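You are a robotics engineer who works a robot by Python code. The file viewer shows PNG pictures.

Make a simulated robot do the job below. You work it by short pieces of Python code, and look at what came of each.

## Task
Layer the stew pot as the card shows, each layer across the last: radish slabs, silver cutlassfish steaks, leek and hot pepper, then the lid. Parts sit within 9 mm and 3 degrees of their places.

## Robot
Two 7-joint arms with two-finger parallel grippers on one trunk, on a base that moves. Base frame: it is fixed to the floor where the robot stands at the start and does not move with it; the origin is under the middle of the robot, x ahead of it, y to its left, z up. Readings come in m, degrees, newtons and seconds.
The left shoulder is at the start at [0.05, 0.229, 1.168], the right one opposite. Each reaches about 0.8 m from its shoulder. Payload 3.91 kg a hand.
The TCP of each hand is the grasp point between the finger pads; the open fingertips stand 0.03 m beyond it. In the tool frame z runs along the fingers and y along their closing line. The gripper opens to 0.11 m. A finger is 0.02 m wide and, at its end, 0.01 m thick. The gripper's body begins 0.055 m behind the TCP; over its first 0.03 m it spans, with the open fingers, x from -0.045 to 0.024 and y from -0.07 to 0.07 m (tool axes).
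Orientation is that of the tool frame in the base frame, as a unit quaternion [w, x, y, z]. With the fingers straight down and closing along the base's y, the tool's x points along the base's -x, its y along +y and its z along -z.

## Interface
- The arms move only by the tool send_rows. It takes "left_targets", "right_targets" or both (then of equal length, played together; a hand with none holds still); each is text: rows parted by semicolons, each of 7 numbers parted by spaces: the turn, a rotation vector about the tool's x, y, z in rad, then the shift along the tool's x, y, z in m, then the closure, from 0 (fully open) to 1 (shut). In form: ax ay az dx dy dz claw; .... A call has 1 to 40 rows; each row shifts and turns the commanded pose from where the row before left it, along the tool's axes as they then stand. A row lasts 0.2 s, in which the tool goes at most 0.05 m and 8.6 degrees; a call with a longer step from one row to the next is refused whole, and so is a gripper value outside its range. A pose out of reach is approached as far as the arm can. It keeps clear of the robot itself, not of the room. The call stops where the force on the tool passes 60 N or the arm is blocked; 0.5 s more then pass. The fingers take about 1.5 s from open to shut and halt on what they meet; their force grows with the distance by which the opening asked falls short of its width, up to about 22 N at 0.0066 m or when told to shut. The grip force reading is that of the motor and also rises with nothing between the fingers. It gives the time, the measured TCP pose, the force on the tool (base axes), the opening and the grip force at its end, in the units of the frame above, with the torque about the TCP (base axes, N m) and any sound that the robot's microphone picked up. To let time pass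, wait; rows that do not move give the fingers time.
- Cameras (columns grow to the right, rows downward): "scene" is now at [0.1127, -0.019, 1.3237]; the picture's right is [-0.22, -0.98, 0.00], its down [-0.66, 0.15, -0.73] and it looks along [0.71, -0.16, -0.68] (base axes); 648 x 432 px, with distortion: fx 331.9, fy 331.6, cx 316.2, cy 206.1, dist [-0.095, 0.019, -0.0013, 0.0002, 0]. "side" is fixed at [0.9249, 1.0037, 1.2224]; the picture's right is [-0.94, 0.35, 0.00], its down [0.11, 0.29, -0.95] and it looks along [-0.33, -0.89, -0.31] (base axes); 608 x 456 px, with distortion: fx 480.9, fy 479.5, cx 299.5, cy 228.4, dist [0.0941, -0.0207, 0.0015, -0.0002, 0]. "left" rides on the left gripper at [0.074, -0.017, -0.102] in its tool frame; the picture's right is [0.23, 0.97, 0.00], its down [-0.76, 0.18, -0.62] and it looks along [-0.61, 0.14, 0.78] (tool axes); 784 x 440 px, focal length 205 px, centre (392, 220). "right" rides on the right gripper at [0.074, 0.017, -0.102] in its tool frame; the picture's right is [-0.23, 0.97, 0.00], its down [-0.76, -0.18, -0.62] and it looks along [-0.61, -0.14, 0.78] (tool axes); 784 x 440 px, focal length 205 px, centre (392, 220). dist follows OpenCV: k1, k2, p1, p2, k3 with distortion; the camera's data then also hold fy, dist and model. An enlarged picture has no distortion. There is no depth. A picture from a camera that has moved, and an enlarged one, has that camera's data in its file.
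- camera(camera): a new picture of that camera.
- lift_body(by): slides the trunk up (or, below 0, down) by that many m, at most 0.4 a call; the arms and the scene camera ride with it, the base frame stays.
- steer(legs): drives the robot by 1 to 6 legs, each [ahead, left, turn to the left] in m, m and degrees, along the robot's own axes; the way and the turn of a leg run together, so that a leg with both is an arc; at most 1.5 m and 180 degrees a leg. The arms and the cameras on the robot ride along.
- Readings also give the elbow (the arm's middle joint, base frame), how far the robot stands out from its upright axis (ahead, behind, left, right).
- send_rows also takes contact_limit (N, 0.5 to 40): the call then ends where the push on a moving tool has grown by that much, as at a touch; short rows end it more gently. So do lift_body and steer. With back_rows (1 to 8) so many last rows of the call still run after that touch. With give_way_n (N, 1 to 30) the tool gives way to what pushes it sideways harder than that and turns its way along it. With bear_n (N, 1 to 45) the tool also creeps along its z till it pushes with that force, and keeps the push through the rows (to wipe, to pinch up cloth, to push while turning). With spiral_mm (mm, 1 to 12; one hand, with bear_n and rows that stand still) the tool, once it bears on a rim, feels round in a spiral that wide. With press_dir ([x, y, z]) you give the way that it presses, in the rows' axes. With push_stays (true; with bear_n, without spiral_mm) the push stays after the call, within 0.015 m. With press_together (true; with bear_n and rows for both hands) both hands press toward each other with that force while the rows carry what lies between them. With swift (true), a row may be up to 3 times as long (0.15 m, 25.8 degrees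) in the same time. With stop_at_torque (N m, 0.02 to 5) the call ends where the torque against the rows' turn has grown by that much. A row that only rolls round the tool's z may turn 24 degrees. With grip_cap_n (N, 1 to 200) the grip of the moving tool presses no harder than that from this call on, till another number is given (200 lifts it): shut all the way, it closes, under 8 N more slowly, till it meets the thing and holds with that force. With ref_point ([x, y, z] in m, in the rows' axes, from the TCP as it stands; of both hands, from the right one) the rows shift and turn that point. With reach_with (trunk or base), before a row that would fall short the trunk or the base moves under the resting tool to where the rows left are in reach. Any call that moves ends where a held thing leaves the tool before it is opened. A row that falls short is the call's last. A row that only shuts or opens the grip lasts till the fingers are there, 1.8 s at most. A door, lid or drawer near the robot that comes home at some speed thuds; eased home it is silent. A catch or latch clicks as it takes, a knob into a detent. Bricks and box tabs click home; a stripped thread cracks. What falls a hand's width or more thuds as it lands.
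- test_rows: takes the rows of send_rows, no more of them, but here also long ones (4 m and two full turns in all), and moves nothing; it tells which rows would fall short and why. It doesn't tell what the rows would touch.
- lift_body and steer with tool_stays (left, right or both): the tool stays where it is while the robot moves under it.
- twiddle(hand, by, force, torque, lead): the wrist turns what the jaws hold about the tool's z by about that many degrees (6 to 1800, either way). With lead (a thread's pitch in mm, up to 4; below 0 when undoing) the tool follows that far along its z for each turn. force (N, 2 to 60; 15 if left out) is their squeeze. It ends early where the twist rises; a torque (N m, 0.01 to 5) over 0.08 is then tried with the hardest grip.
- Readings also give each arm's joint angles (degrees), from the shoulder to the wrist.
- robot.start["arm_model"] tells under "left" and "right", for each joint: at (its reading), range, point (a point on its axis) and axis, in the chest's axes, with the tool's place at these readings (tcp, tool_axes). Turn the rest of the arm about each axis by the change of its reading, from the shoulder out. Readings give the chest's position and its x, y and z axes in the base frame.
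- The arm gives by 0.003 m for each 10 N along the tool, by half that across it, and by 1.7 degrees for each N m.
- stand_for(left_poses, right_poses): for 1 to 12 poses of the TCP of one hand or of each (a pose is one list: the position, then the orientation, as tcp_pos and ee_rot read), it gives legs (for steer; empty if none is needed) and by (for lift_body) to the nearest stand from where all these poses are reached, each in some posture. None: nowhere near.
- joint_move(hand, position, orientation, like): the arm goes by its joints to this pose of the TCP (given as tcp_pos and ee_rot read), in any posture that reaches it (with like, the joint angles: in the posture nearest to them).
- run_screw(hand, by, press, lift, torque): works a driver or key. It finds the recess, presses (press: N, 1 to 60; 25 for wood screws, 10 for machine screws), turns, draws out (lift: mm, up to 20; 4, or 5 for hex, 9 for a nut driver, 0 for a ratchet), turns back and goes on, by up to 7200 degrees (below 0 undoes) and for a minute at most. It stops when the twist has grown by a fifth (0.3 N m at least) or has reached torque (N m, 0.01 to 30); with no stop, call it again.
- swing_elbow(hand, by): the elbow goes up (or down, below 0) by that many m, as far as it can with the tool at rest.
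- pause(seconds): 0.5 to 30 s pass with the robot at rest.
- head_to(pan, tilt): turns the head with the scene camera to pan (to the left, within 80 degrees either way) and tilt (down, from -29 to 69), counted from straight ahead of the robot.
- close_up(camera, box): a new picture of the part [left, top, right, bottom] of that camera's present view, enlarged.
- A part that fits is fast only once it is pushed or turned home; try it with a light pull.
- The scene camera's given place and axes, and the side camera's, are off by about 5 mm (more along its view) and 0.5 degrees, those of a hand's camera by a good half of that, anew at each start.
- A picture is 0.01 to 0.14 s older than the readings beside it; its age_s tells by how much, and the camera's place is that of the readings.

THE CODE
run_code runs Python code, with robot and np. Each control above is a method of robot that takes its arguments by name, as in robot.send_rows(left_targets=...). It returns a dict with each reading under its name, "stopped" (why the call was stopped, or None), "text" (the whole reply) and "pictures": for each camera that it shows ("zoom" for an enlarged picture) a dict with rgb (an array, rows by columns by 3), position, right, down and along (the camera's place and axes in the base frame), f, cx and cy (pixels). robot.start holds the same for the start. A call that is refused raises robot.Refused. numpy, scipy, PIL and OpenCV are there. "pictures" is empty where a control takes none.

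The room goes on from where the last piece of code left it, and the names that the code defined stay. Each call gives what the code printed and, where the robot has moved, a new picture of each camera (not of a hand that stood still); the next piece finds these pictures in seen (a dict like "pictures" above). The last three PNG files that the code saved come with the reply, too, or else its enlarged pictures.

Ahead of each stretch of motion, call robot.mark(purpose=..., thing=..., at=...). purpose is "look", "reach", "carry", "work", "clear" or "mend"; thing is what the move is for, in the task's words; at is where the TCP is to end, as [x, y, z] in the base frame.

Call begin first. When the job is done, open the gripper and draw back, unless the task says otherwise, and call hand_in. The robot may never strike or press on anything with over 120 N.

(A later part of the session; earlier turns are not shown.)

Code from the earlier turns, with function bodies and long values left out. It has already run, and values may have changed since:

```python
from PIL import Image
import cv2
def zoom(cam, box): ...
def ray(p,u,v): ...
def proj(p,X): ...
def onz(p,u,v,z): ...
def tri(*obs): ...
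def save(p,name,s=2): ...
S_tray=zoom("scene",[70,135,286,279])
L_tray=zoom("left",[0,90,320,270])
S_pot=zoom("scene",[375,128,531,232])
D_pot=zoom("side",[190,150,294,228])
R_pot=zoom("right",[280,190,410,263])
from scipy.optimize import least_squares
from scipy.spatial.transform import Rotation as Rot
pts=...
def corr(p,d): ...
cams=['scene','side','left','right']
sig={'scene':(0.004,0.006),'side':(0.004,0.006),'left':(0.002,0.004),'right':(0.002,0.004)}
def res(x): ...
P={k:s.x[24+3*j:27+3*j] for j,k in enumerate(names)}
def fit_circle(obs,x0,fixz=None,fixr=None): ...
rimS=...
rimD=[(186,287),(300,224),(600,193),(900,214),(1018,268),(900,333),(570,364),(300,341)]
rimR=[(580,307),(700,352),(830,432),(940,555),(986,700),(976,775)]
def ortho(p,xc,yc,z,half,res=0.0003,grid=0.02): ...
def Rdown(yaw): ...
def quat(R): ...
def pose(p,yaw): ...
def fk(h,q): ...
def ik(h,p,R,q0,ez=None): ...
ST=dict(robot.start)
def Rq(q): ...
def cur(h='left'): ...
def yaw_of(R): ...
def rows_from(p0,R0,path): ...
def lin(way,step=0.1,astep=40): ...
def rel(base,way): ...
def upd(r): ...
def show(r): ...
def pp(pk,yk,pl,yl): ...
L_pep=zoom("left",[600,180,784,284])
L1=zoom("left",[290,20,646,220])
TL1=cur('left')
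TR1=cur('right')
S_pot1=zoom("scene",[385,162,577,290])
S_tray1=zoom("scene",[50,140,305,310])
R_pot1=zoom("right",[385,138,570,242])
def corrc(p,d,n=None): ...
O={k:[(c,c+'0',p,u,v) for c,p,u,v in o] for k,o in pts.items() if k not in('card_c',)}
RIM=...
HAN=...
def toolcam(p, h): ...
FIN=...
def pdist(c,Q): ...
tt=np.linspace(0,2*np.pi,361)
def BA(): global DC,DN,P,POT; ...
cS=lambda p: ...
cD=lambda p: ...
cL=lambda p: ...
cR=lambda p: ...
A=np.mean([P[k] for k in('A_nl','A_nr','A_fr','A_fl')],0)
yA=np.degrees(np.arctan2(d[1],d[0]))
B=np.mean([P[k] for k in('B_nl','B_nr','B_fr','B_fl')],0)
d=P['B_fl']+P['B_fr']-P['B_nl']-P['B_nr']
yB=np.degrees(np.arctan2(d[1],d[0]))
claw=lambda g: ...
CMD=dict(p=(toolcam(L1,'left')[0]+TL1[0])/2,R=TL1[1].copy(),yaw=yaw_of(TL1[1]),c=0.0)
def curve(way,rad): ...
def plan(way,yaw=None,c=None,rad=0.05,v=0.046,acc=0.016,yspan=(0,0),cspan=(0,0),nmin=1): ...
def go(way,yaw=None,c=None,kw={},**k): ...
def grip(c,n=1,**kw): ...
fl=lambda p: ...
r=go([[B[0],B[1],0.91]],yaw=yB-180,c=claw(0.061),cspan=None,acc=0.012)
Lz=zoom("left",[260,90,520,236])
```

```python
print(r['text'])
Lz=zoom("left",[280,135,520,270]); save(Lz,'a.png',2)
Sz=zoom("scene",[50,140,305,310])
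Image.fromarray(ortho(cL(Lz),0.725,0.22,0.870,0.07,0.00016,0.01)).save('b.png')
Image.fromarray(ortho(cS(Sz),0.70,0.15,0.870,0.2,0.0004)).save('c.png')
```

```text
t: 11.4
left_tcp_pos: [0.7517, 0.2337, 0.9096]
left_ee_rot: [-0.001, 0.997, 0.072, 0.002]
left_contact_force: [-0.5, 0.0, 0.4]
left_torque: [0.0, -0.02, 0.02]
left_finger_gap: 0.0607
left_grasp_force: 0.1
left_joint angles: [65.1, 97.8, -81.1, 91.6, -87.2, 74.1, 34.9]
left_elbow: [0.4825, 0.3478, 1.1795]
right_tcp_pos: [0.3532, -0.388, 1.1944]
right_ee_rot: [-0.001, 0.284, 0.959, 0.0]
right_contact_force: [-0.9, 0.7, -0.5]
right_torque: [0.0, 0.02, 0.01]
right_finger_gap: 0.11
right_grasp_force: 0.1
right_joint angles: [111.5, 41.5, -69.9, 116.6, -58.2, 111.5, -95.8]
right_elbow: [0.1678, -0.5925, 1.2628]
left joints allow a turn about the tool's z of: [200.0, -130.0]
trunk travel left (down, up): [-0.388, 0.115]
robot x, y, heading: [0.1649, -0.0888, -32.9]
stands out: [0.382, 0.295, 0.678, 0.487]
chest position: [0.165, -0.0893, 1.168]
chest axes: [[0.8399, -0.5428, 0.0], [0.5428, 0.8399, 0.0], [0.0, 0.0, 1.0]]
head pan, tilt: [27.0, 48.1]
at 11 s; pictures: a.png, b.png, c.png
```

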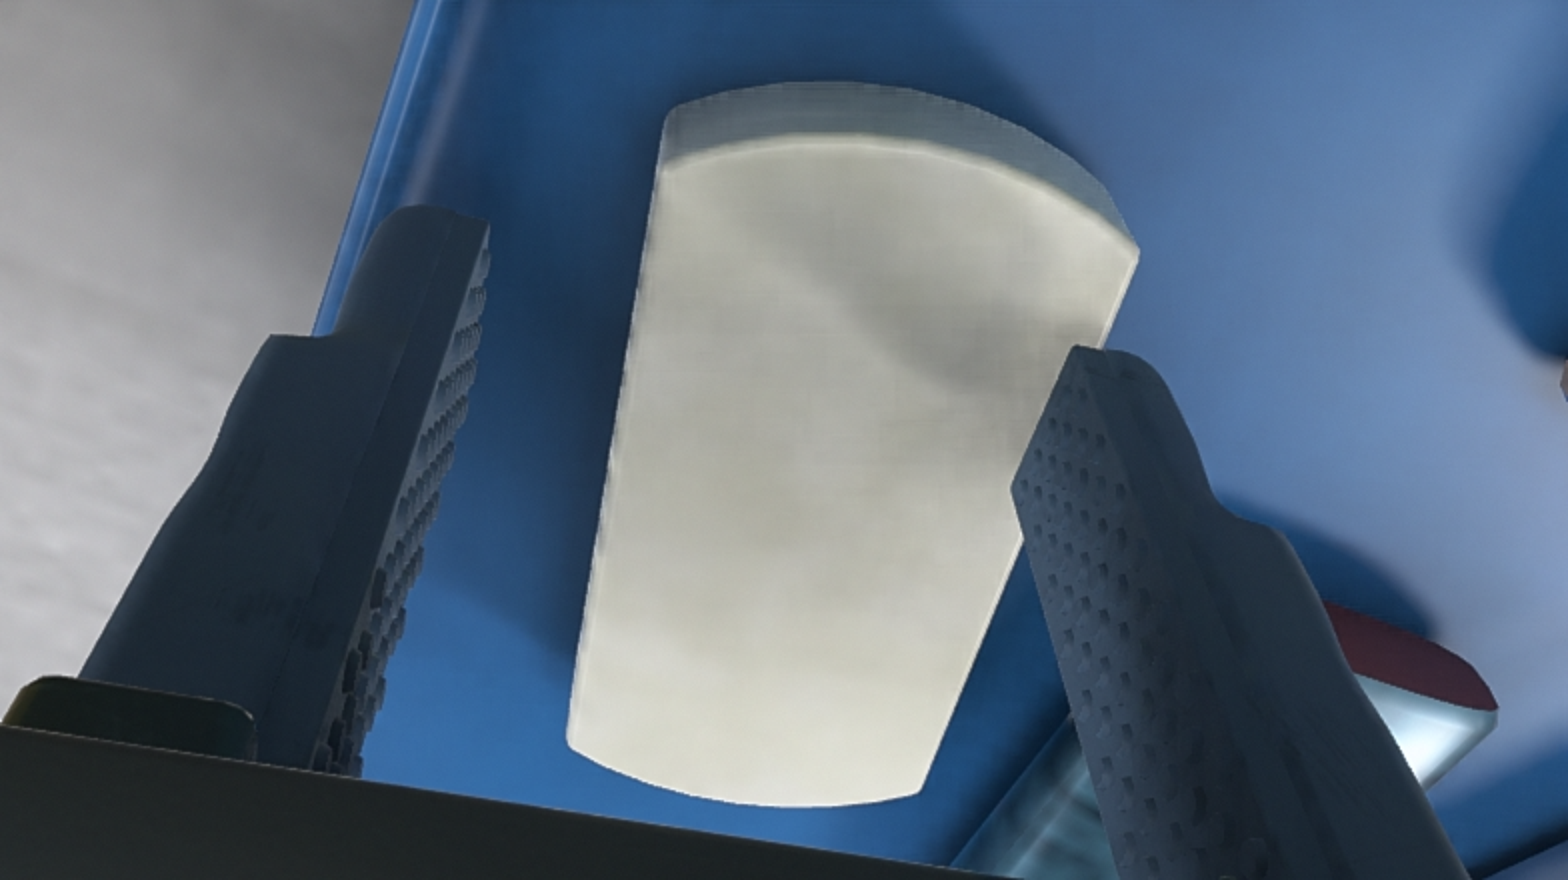

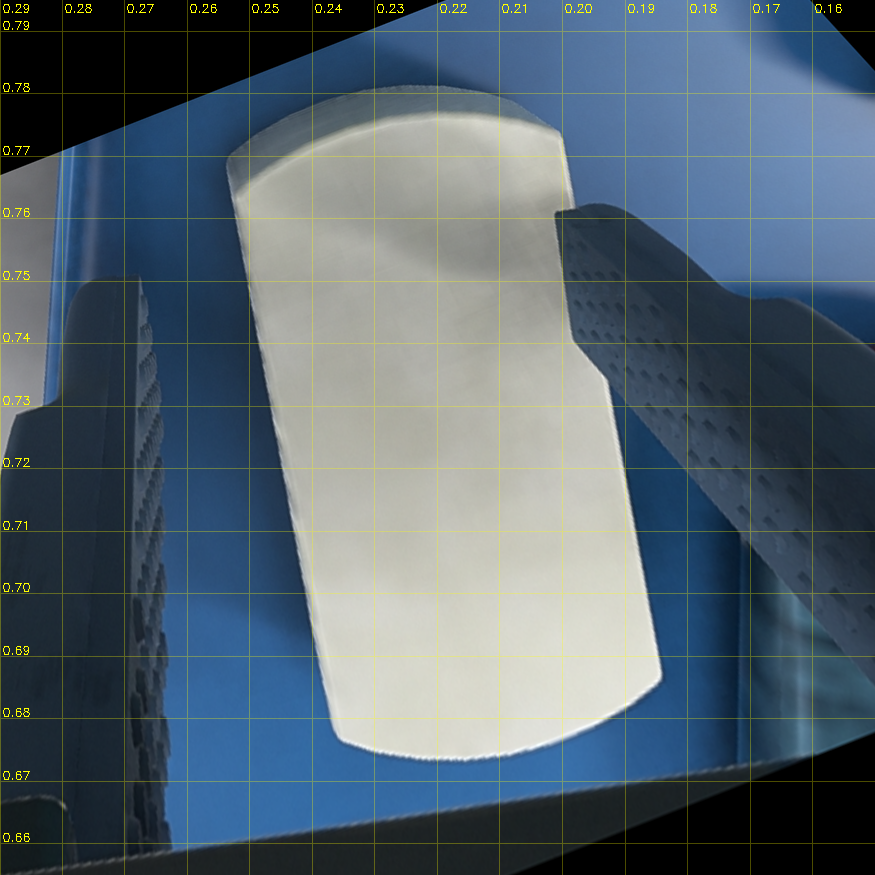

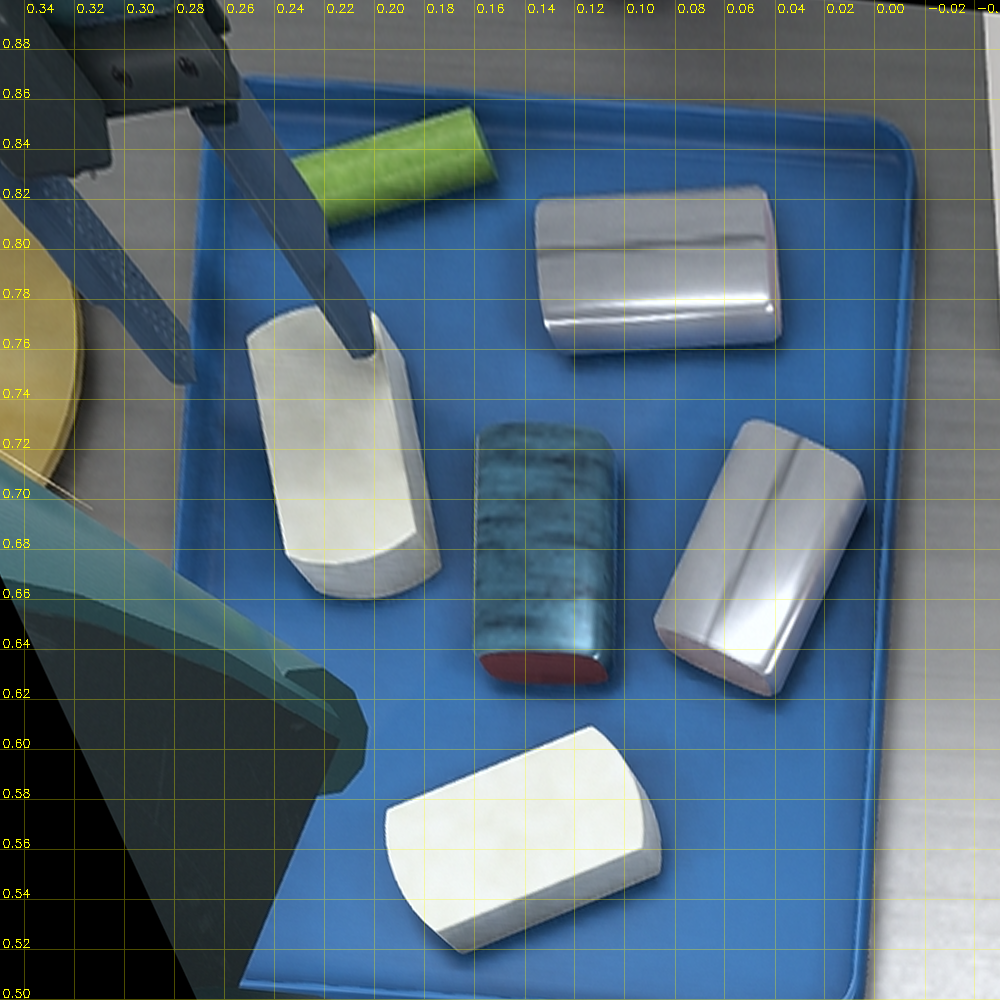

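```python
def rect(p,uv,z):
    Q=np.array([onz(p,u/2,v/2,z) for u,v in uv]); d=Q[0]+Q[1]-Q[2]-Q[3]
    print('centre',Q.mean(0),'yaw %.2f'%np.degrees(np.arctan2(d[1],d[0])),'len %.4f wid %.4f'%(np.linalg.norm(d)/2,np.linalg.norm(Q[0]+Q[3]-Q[1]-Q[2])/2))
    return Q.mean(0),np.degrees(np.arctan2(d[1],d[0]))
B,yB=rect(cL(Lz),[(660,173),(1138,258),(921,792),(567,742)],0.870)
t_,R_=toolcam(Lz,'left')
for u,v in [(490,222),(410,206),(375,240),(335,330),(271,336),(205,465),(80,677)]:
    o,d=ray(cL(Lz),u/2,v/2); o=R_.T@(o-t_); d=R_.T@d; print('finger outline',o+d*(0.0096-o[0])/d[0])
robot.mark(purpose="reach",thing="radish slab",at=fl([B[0],B[1],0.888]))
r=go([[B[0],B[1],0.908],[B[0],B[1],0.888]],yaw=yB-180,rad=0.007,v=0.012,acc=0.006,yspan=(0,0.02),kw=dict(contact_limit=5))
if r['stopped'] is None:
    r=grip(1.0,grip_cap_n=12)
Lz=zoom("left",[280,115,520,250]); save(Lz,'a.png',1)
```

```text
centre [0.725  0.2182 0.87  ] yaw 10.70 len 0.0874 wid 0.0532
finger outline [ 0.0096 -0.0312  0.0292]
finger outline [ 0.0096 -0.039   0.029 ]
finger outline [ 0.0096 -0.0407  0.0204]
finger outline [ 0.0096 -0.0404  0.0032]
finger outline [ 0.0096 -0.0449  0.0003]
finger outline [ 0.0096 -0.0445 -0.0182]
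finger outline [ 0.0096 -0.045  -0.04  ]
t 13.7 stopped None | tcp [0.7253 0.2183 0.8879] yaw -169.56 z-axis [ 0.0038  0.0024 -1.    ] gap 0.0607 grip 0.0 F [-0.7, -1.1, 0.1] q [62.4, 99.6, -83.5, 98.7, -88.9, 68.7, 42.6] elbow [0.4742, 0.3508, 1.1864] chest [0.165, -0.0892, 1.168]
6 rows; measured - aimed (mm) [ 0.2896  0.1377 -0.1   ]
t 14.9 stopped None | tcp [0.7241 0.2192 0.8877] yaw -169.09 z-axis [ 0.0038  0.0024 -1.    ] gap 0.052 grip 10.5 F [1.0, 0.0, 0.6] q [62.4, 99.6, -83.4, 98.8, -88.9, 68.8, 43.1] elbow [0.4742, 0.3508, 1.1864] chest [0.165, -0.0892, 1.168]
at 15 s; pictures: scene, left, side, a.png
```

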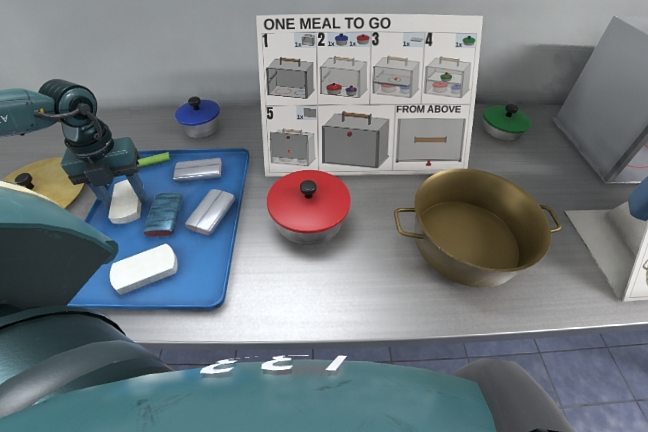

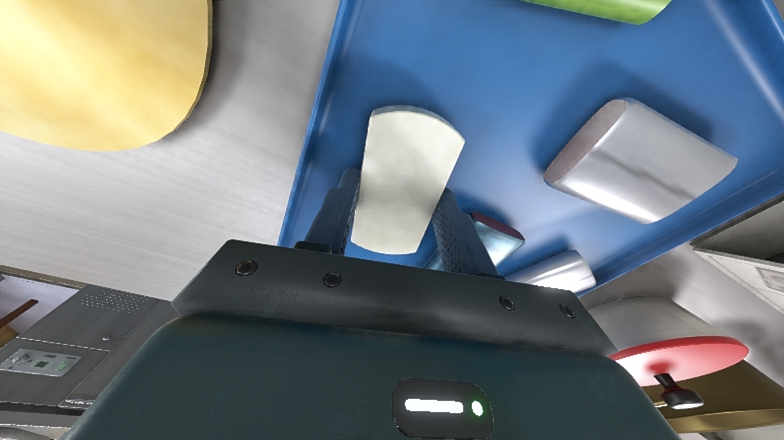

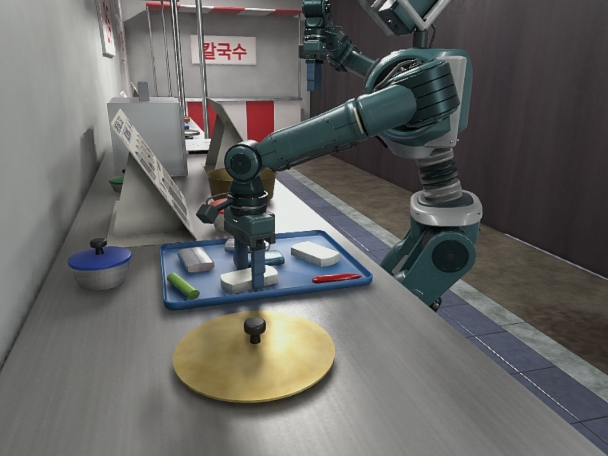

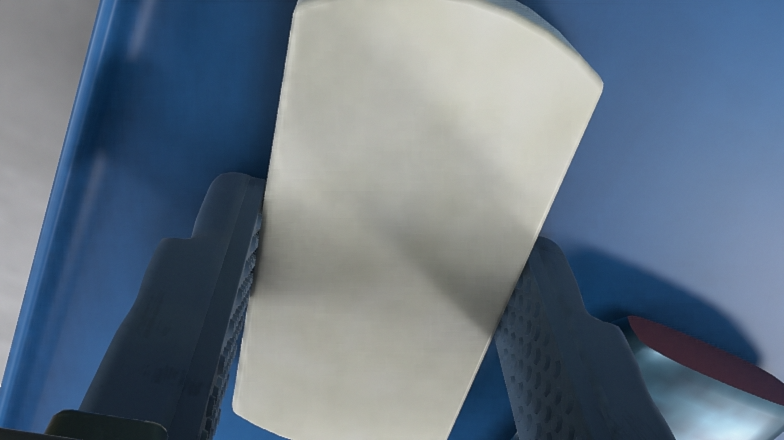

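```python
PC=POT[:2].copy(); PY=np.degrees(POT[4])
def inpot(fwd,left,z):
    a=np.radians(PY); return np.array([PC[0]+fwd*np.cos(a)-left*np.sin(a),PC[1]+fwd*np.sin(a)+left*np.cos(a),z])
T=inpot(0,-0.034,0.887)
robot.mark(purpose="carry",thing="radish slab",at=fl(T))
r=go([[B[0],B[1],1.0],[T[0],T[1],1.005],[T[0],T[1],0.96]],yaw=PY-180,rad=[0.085,0.04],yspan=(0.05,0.06))
L2=zoom("left",[200,50,600,275]); save(L2,'a.png',2)
```

```text
t 19.3 stopped None | tcp [ 0.5809 -0.4347  0.959 ] yaw 176.33 z-axis [-0.004   0.0001 -1.    ] gap 0.0518 grip 10.5 F [-0.6, -0.2, -0.6] q [82.4, -6.6, -79.4, 50.6, -102.9, 93.8, 85.4] elbow [0.555, -0.1358, 1.1299] chest [0.1646, -0.0896, 1.1696]
20 rows; measured - aimed (mm) [ 0.8644  0.4555 -1.    ]
at 19 s; pictures: scene, left, side, a.png
```

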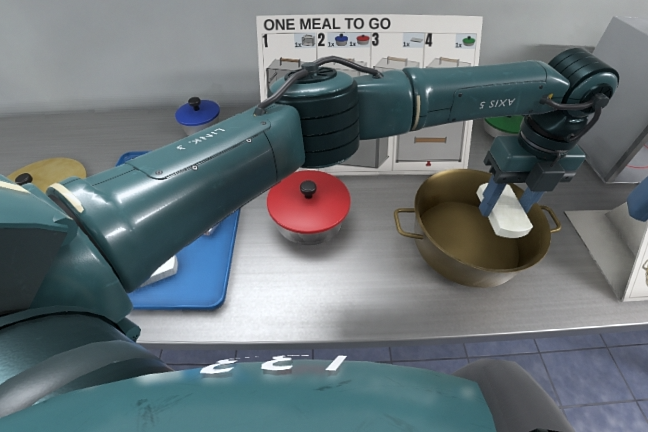

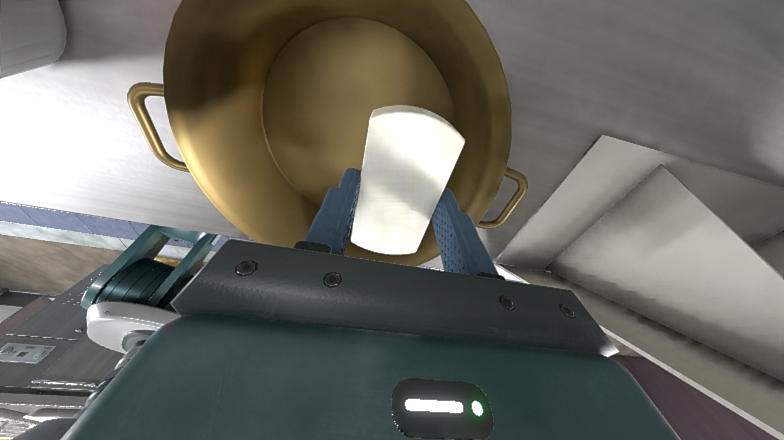

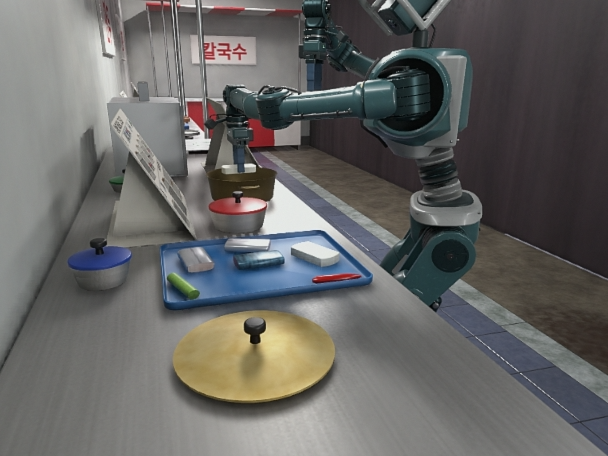

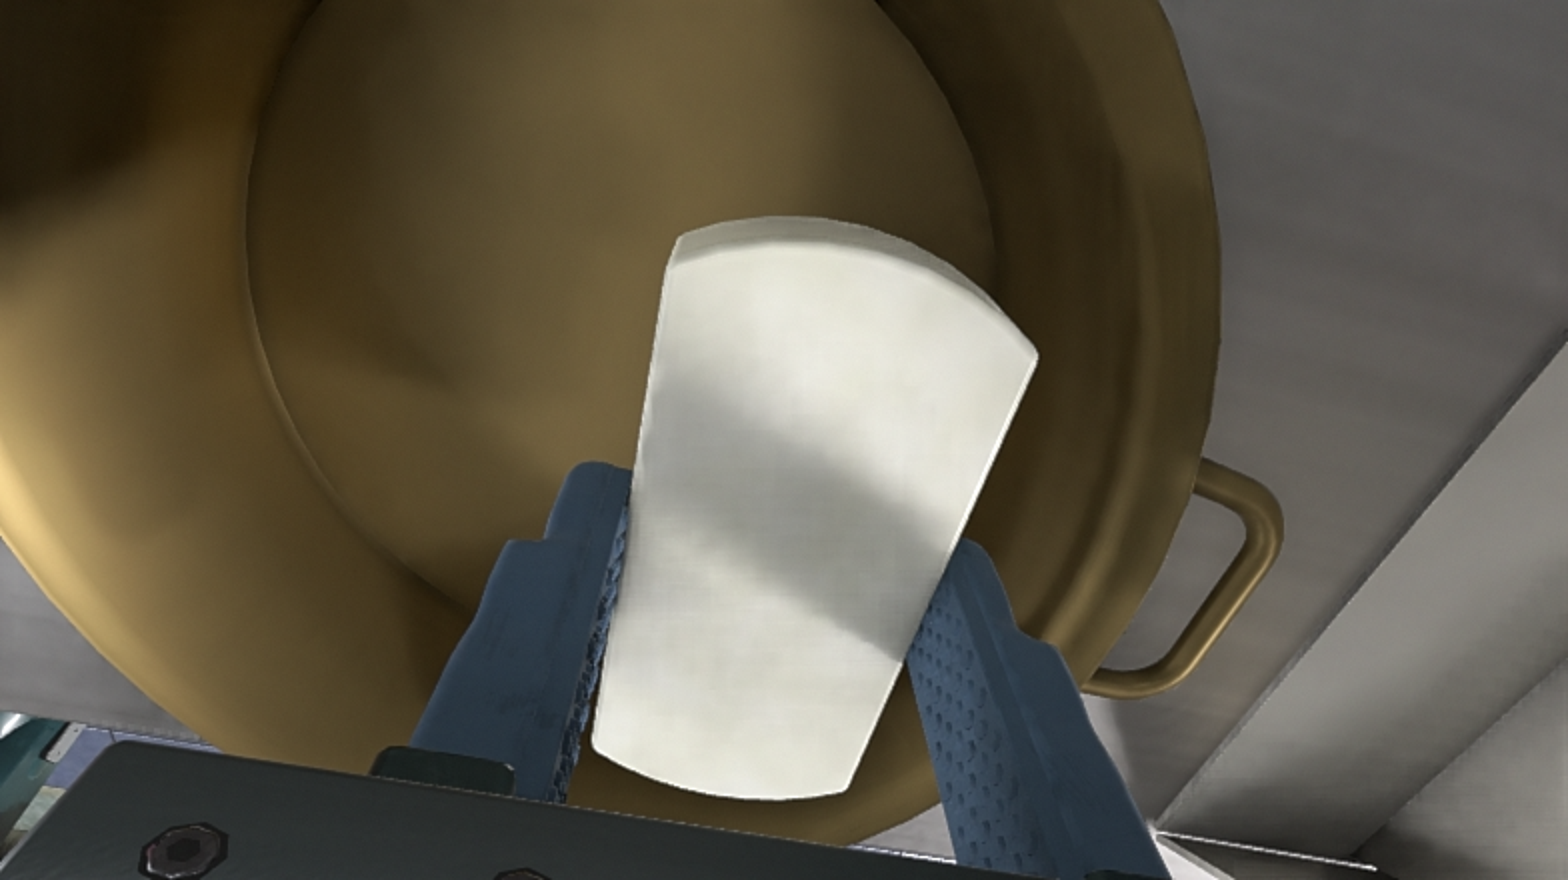

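```python
def potlines():
    g=POT; a=np.radians(PY)
    out=[np.stack([PC[0]+g[3]*np.cos(tt),PC[1]+g[3]*np.sin(tt),g[2]+0*tt],1)]
    for s1 in(1,-1): out.append(np.array([inpot(w,s1*rr,z) for rr,w,z in[(0.09,-g[5],g[6]),(g[7],-g[8],g[9]),(g[7],g[8],g[9]),(0.09,g[5],g[6])]]))
    return out
def box(f,l,hf,hl,z): return np.array([inpot(f+a*hf,l+b*hl,z) for a,b in[(1,1),(1,-1),(-1,-1),(-1,1),(1,1)]])
def overlay(p,lines,name,s=2,col=(0,255,255)):
    im=cv2.resize(p['rgb'],None,fx=s,fy=s,interpolation=cv2.INTER_CUBIC)
    for Ln in lines:
        uv=(proj(p,Ln)*s-0.5).clip(-5000,5000); cv2.polylines(im,[np.round(uv*16).astype(np.int32)],False,col,1,cv2.LINE_AA,4)
    Image.fromarray(im).save(name)
rect(cL(L2),[(668,268),(1038,357),(848,790),(592,742)],0.959-0.0177); print(T,PY)
L3=zoom("left",[110,20,550,267]); overlay(cL(L3),potlines(),'a.png')
Sz=zoom("scene",[385,162,577,290]); overlay(cS(Sz),potlines(),'b.png')
```

```text
centre [ 0.5799 -0.4368  0.9413] yaw -3.66 len 0.0883 wid 0.0523
[ 0.58   -0.4352  0.887 ] -3.832941781326415
at 19 s; pictures: a.png, b.png
```

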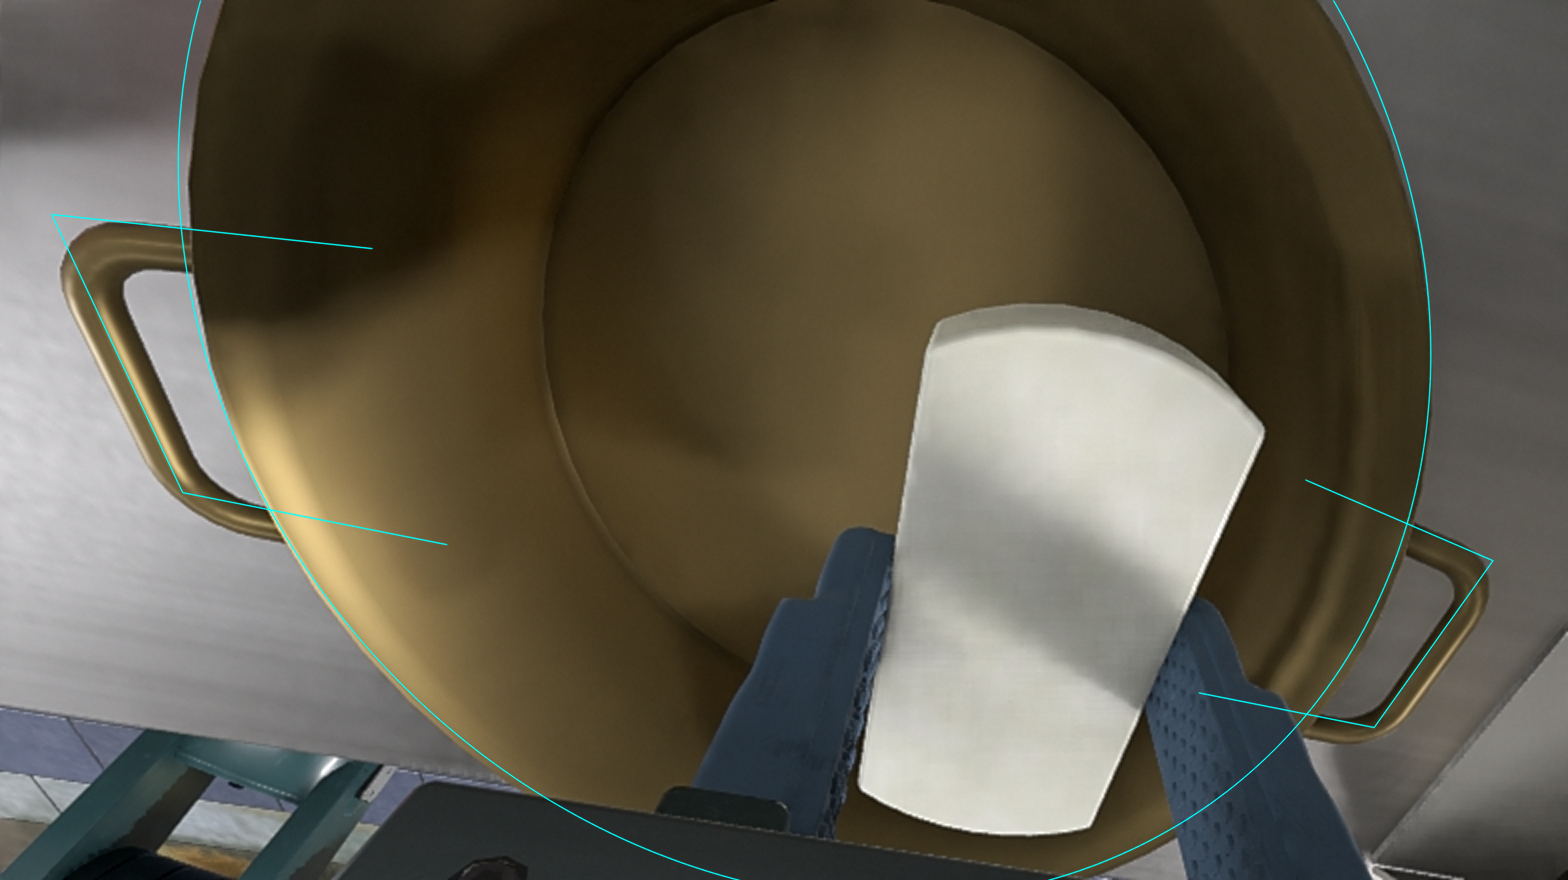

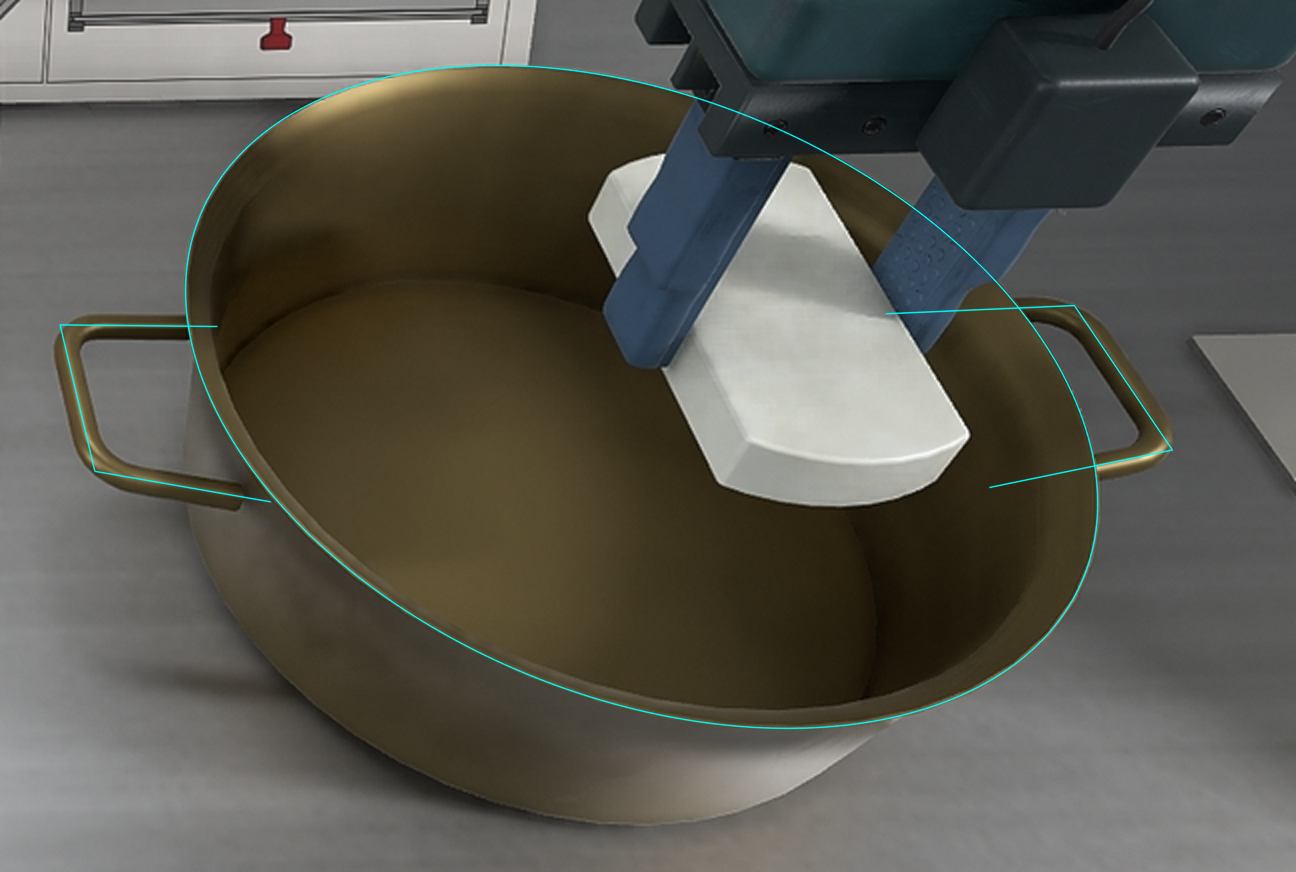

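```python
S3=Sz
RIM+=[('left','left3',L3,[(224,0),(197,95),(189,180),(196,300),(240,450),(330,610),(490,770),(1318,0),(1385,130),(1420,240),(1430,360),(1420,480),(1380,610),(1300,735),(1100,862)])]
HAN+=[('left','left3',L3,[(185,250),(130,246),(105,340),(160,450),(265,524),(1415,540),(1450,553),(1455,625),(1405,695),(1320,728)])]
for k,a,b in [('H_nl',(858,785),(748,441)),('H_nr',(1091,826),(969,434)),('H_fr',(1265,432),(810,167)),('H_fl',(927,350),(608,175))]:
    O[k]=[('left','left3',L3,*a),('scene','scene3',S3,*b)]
BA()
Hc=np.mean([P[k] for k in P if k[:2]=='H_'],0); print(Hc,toolcam(L3,'left')[0])
```

```text
rms 0.7566640299519187 max 3.7363997908917557 [ 0.4 -0.8  0.2  3.7 -0.3  0.1 -0.3 -2.7  0.4  1.  -0.1 -1.1 -0.2  0.2
 -0.4  2.4 -0.5]
{'scene': array([-0.0027, -0.002 , -0.0007, -0.0031, -0.0121, -0.0076]), 'side': array([-0.0019,  0.0008,  0.0051, -0.0011,  0.0048, -0.0038]), 'left': array([-0.0042, -0.0013,  0.0057,  0.0076, -0.001 ,  0.002 ]), 'right': array([-0.0017,  0.0013, -0.0016, -0.0044, -0.0004, -0.0051])}
{'left0': array([-0.0003, -0.0002, -0.    , -0.0003,  0.0002, -0.0007]), 'left1': array([-0.0001, -0.0003,  0.0002, -0.0002,  0.0002,  0.0001]), 'left3': array([ 0.001 ,  0.0007, -0.0004, -0.0008, -0.0002, -0.0006]), 'leftp': array([ 0.    ,  0.0004,  0.0001,  0.0005, -0.0006, -0.0002]), 'right0': array([-0.0001,  0.0002, -0.0003,  0.0001,  0.0004,  0.0005]), 'right1': array([-0.0006, -0.0006,  0.0005, -0.0008, -0.0002, -0.0002]), 'scene0': array([ 0.0002,  0.0004, -0.0001, -0.0002, -0.0001,  0.0003]), 'scene1': array([ 0.    , -0.0003,  0.0002,  0.0003, -0.    ,  0.0003]), 'scene3': array([-0.0001, -0.0001, -0.0001, -0.    ,  0.0003, -0.0001]), 'side0': array([ 0.    , -0.0002, -0.0001,  0.0001,  0.0002, -0.0001])}
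{'A_nl': array([0.5276, 0.175 , 0.8711]), 'A_nr': array([0.5609, 0.0925, 0.8704]), 'A_fr': array([0.6088, 0.1129, 0.8702]), 'A_fl': array([0.5757, 0.1949, 0.8701]), 'A_nl_b': array([0.5268, 0.1751, 0.8545]), 'B_nl': array([0.7035, 0.2536, 0.8706]), 'B_nr': array([0.7107, 0.201 , 0.8701]), 'B_fr': array([0.7986, 0.2134, 0.8707]), 'B_fl': array([0.7915, 0.2664, 0.8702]), 'pep_tip': array([0.5299, 0.2752, 0.8605]), 'knob': array([0.7758, 0.4371, 0.8981]), 'h_root': array([ 0.5592, -0.3025,  0.9058]), 'H_nl': array([ 0.5391, -0.407 ,  0.9414]), 'H_nr': array([ 0.5358, -0.4587,  0.9422]), 'H_fr': array([ 0.6239, -0.4648,  0.9417]), 'H_fl': array([ 0.6268, -0.4128,  0.9406])}
pot [ 0.5811 -0.4015  0.9253  0.1069 -0.0664  0.0289  0.9043  0.1343  0.024
  0.9118 -0.0004  0.001  -0.0003] -3.8058366631362186
[ 0.5814 -0.4358  0.9415] [ 0.5796 -0.4366  0.9589]
at 19 s; pictures: none, as the robot has not moved
```

```python
PC=POT[:2].copy(); PY=np.degrees(POT[4])
T=inpot(-0.001,-0.0335,0.887)
robot.mark(purpose="carry",thing="radish slab",at=fl(T))
r=go([[T[0],T[1],0.895]],yaw=PY-180,acc=0.012)
r=go([[T[0],T[1],0.882]],v=0.0025,kw=dict(contact_limit=3))
```

```text
t 20.7 stopped None | tcp [ 0.5791 -0.4347  0.8946] yaw 176.33 z-axis [-0.004   0.0001 -1.    ] gap 0.0518 grip 11.1 F [-0.2, 0.4, -1.1] q [76.6, -7.2, -82.7, 48.4, -105.6, 87.7, 84.4] elbow [0.5492, -0.1319, 1.0989] chest [0.1647, -0.0896, 1.1696]
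5 rows; measured - aimed (mm) [ 1.1914  0.1857 -0.4   ]
t 22.0 stopped stopped in row 4 (left hand): the force on the tool changed by as much as was asked; the commanded pose now lies on the row's line, as far along as the tool got | tcp [ 0.5791 -0.4353  0.8881] yaw 176.33 z-axis [-0.004   0.0001 -1.    ] gap 0.0518 grip 11.3 F [-0.3, -0.4, 0.0] q [76.2, -7.4, -83.1, 47.9, -105.8, 87.1, 84.1] elbow [0.5472, -0.1345, 1.0986] chest [0.1646, -0.0895, 1.1696]
6 rows; measured - aimed (mm) [ 1.1914 -0.4143  6.1   ]
at 22 s; pictures: scene, left, side
```

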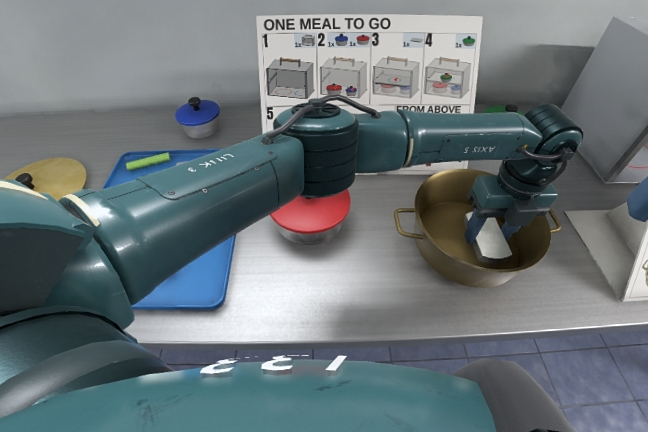

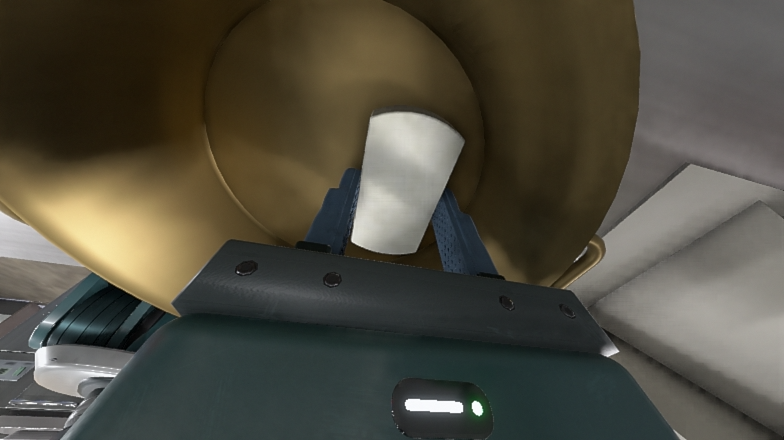

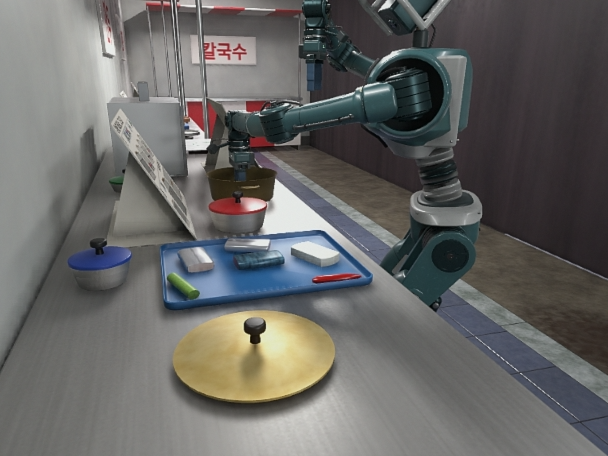

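```python
def online(T,yaw): CMD.update(p=np.array([T[0],T[1],cur()[0][2]]),R=Rdown(yaw),yaw=yaw)
online(T,PY-180)
robot.mark(purpose="clear",thing="radish slab",at=fl([T[0],T[1],0.888]))
r=grip(claw(0.066))
A=np.mean([P[k] for k in('A_nl','A_nr','A_fr','A_fl')],0)
robot.mark(purpose="reach",thing="second radish slab",at=fl([A[0],A[1],0.888]))
r=go([[T[0],T[1],1.005],[0.62,-0.1,0.995],[A[0],A[1],0.98],[A[0],A[1],0.915]],yaw=yA-180,rad=[0.06,0.12,0.05],yspan=(0.08,0.03))
Lz=zoom("left",[280,115,520,250]); save(Lz,'a.png',2)
Sz=zoom("scene",[385,162,577,290]); overlay(cS(Sz),potlines()+[box(0,-0.0323,0.0442,0.0265,0.8705)],'b.png')
```

```text
t 23.0 stopped None | tcp [ 0.5791 -0.4354  0.8882] yaw 176.33 z-axis [-0.004   0.0001 -1.    ] gap 0.0657 grip 0.2 F [0.2, -0.3, -0.6] q [76.2, -7.4, -83.1, 47.9, -105.8, 87.1, 84.1] elbow [0.5472, -0.1345, 1.0986] chest [0.1646, -0.0895, 1.1696]
t 27.2 stopped None | tcp [0.5677 0.1446 0.9142] yaw 112.17 z-axis [-0.0028 -0.0005 -1.    ] gap 0.0657 grip 0.0 F [0.3, -0.2, 0.2] q [65.3, 114.0, -87.7, 138.1, -98.7, 69.2, -9.1] elbow [0.4076, 0.3698, 1.2134] chest [0.1647, -0.0896, 1.1697]
19 rows; measured - aimed (mm) [-0.564   0.7816 -0.8   ]
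at 27 s; pictures: scene, left, side, a.png, b.png
```

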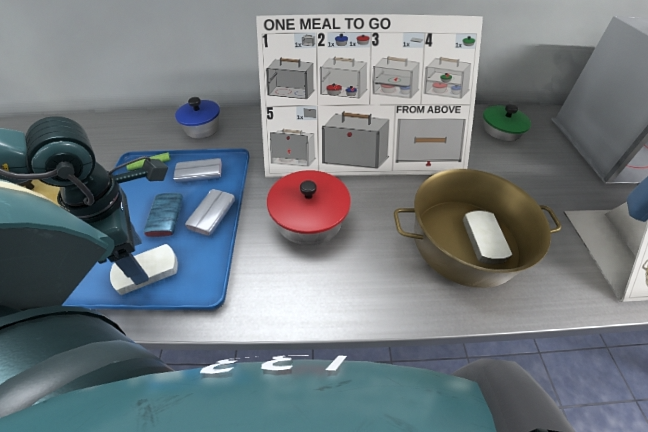

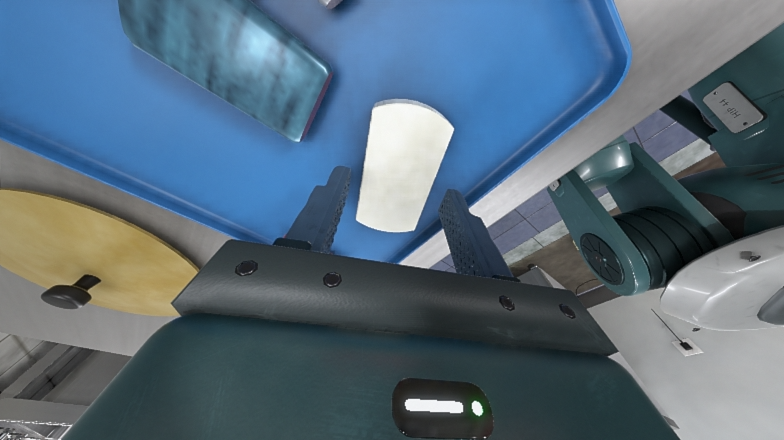

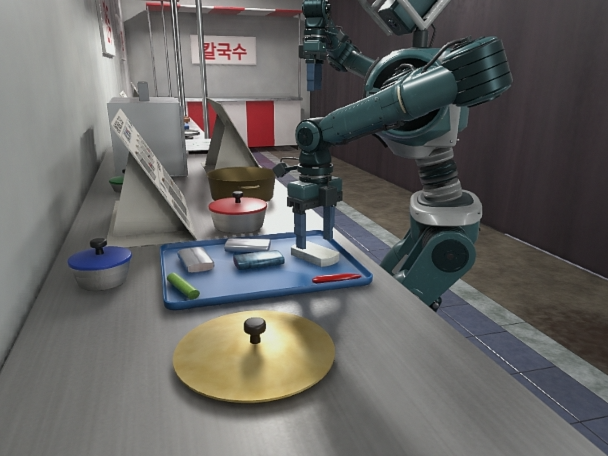

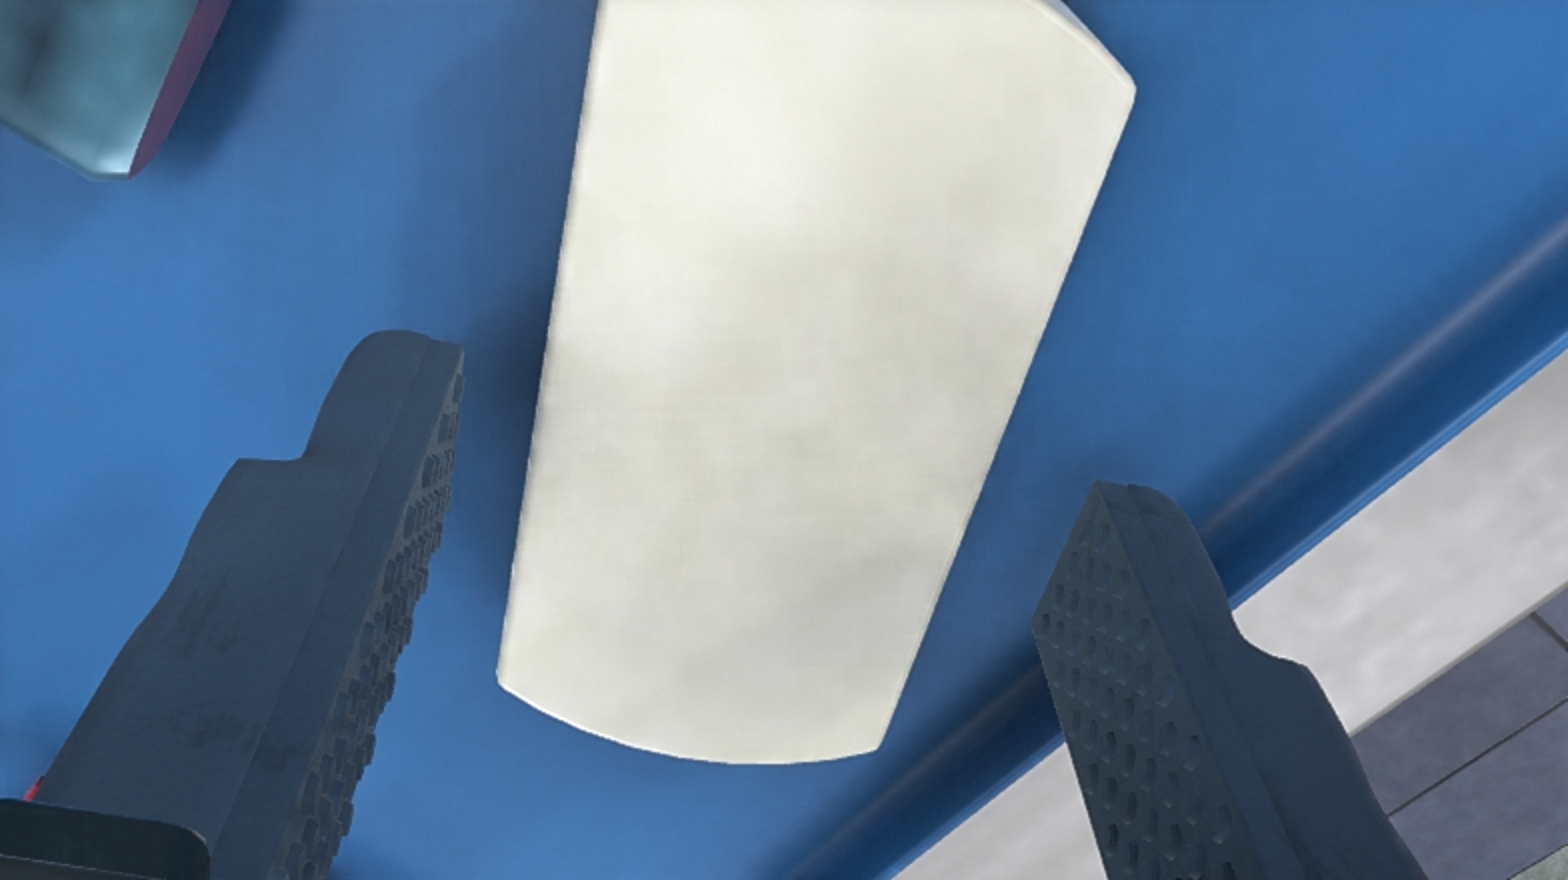

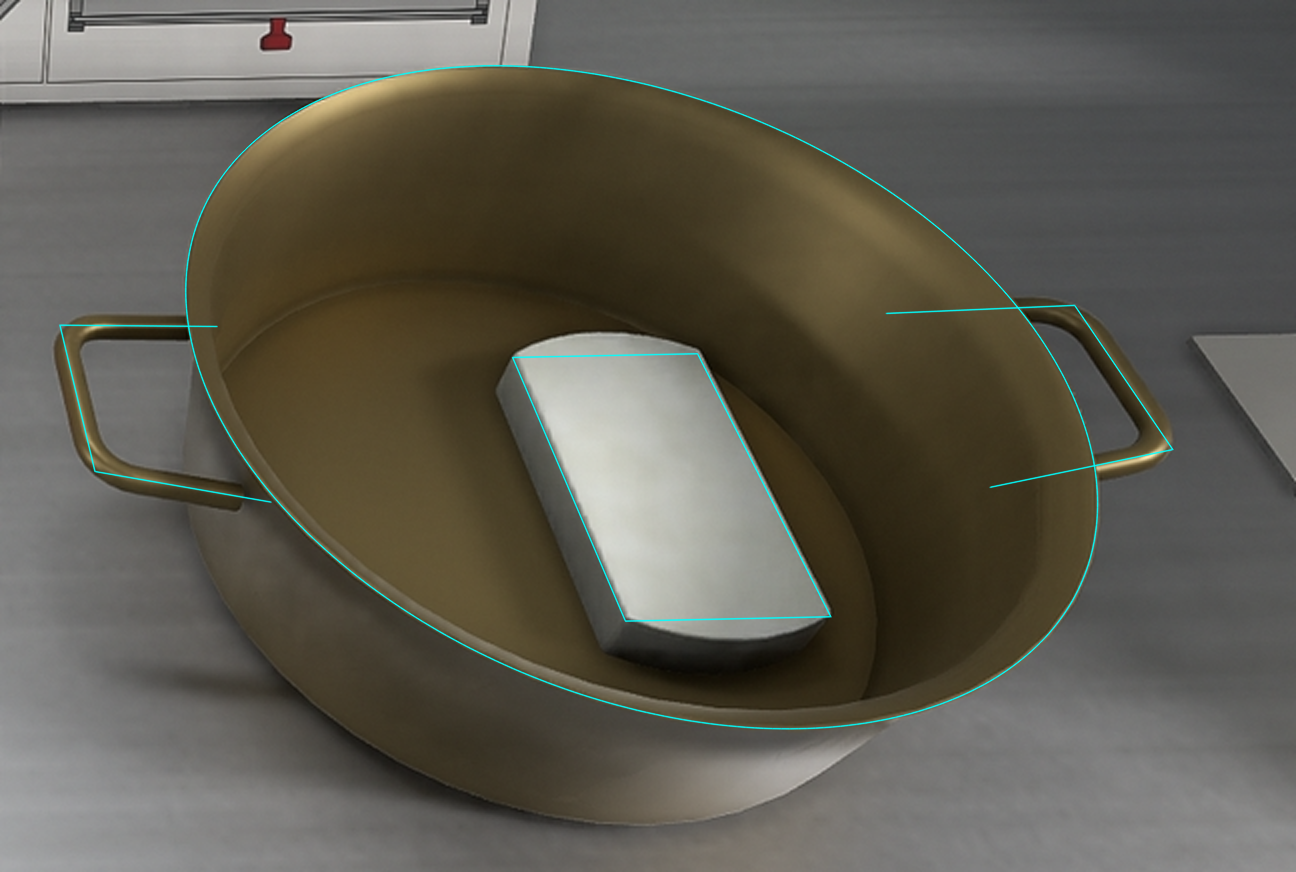

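```python
Q=np.array([onz(cL(Lz),u/2,v/2,0.8703) for u,v in[(497,681),(879,749),(1136,92)]]); c=(Q[0]+Q[2])/2; d=Q[2]-Q[1]
print(c,A,np.degrees(np.arctan2(d[1],d[0])))
assert np.linalg.norm(c[:2]-A[:2])<0.003
A=(A+c)/2
r=go([[A[0],A[1],0.888]],v=0.012,acc=0.008)
r=grip(1.0,grip_cap_n=12)
assert 0.049<ST['left_finger_gap']<0.055
T=inpot(-0.001,0.035,0.888)
robot.mark(purpose="carry",thing="second radish slab",at=fl(T))
r=go([[A[0]+0.005,A[1],1.0],[0.61,-0.1,1.005],[T[0],T[1],1.005],[T[0],T[1],0.92]],yaw=PY-180,rad=[0.08,0.12,0.045],yspan=(0.05,0.09))
L2=zoom("left",[200,50,600,275]); overlay(cL(L2),potlines(),'a.png')
```

```text
[0.5673 0.144  0.8703] [0.5683 0.1438 0.8704] -67.62011742340974
t 28.5 stopped None | tcp [0.5681 0.1438 0.8878] yaw 112.17 z-axis [-0.0028 -0.0005 -1.    ] gap 0.0657 grip 0.1 F [0.2, -0.3, 0.7] q [62.8, 111.3, -91.6, 136.5, -103.5, 64.6, -6.8] elbow [0.4205, 0.3692, 1.2123] chest [0.1646, -0.0896, 1.1697]
4 rows; measured - aimed (mm) [ 0.3181 -0.0893 -0.2   ]
t 29.7 stopped None | tcp [0.5681 0.1439 0.8877] yaw 112.33 z-axis [-0.0028 -0.0005 -1.    ] gap 0.0522 grip 10.6 F [-0.2, 0.3, 0.0] q [62.8, 111.3, -91.7, 136.5, -103.5, 64.6, -6.8] elbow [0.4205, 0.3692, 1.2123] chest [0.1646, -0.0895, 1.1697]
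t 33.5 stopped None | tcp [ 0.582  -0.3652  0.9207] yaw 176.10 z-axis [ 0.0019 -0.0021 -1.    ] gap 0.0519 grip 10.5 F [0.3, -0.2, -0.6] q [78.8, 9.0, -83.9, 74.4, -101.9, 91.0, 93.6] elbow [0.6022, -0.0662, 1.1096] chest [0.1665, -0.0906, 1.1672]
17 rows; measured - aimed (mm) [-0.4553  1.3367  0.7   ]
at 33 s; pictures: scene, left, side, a.png
```

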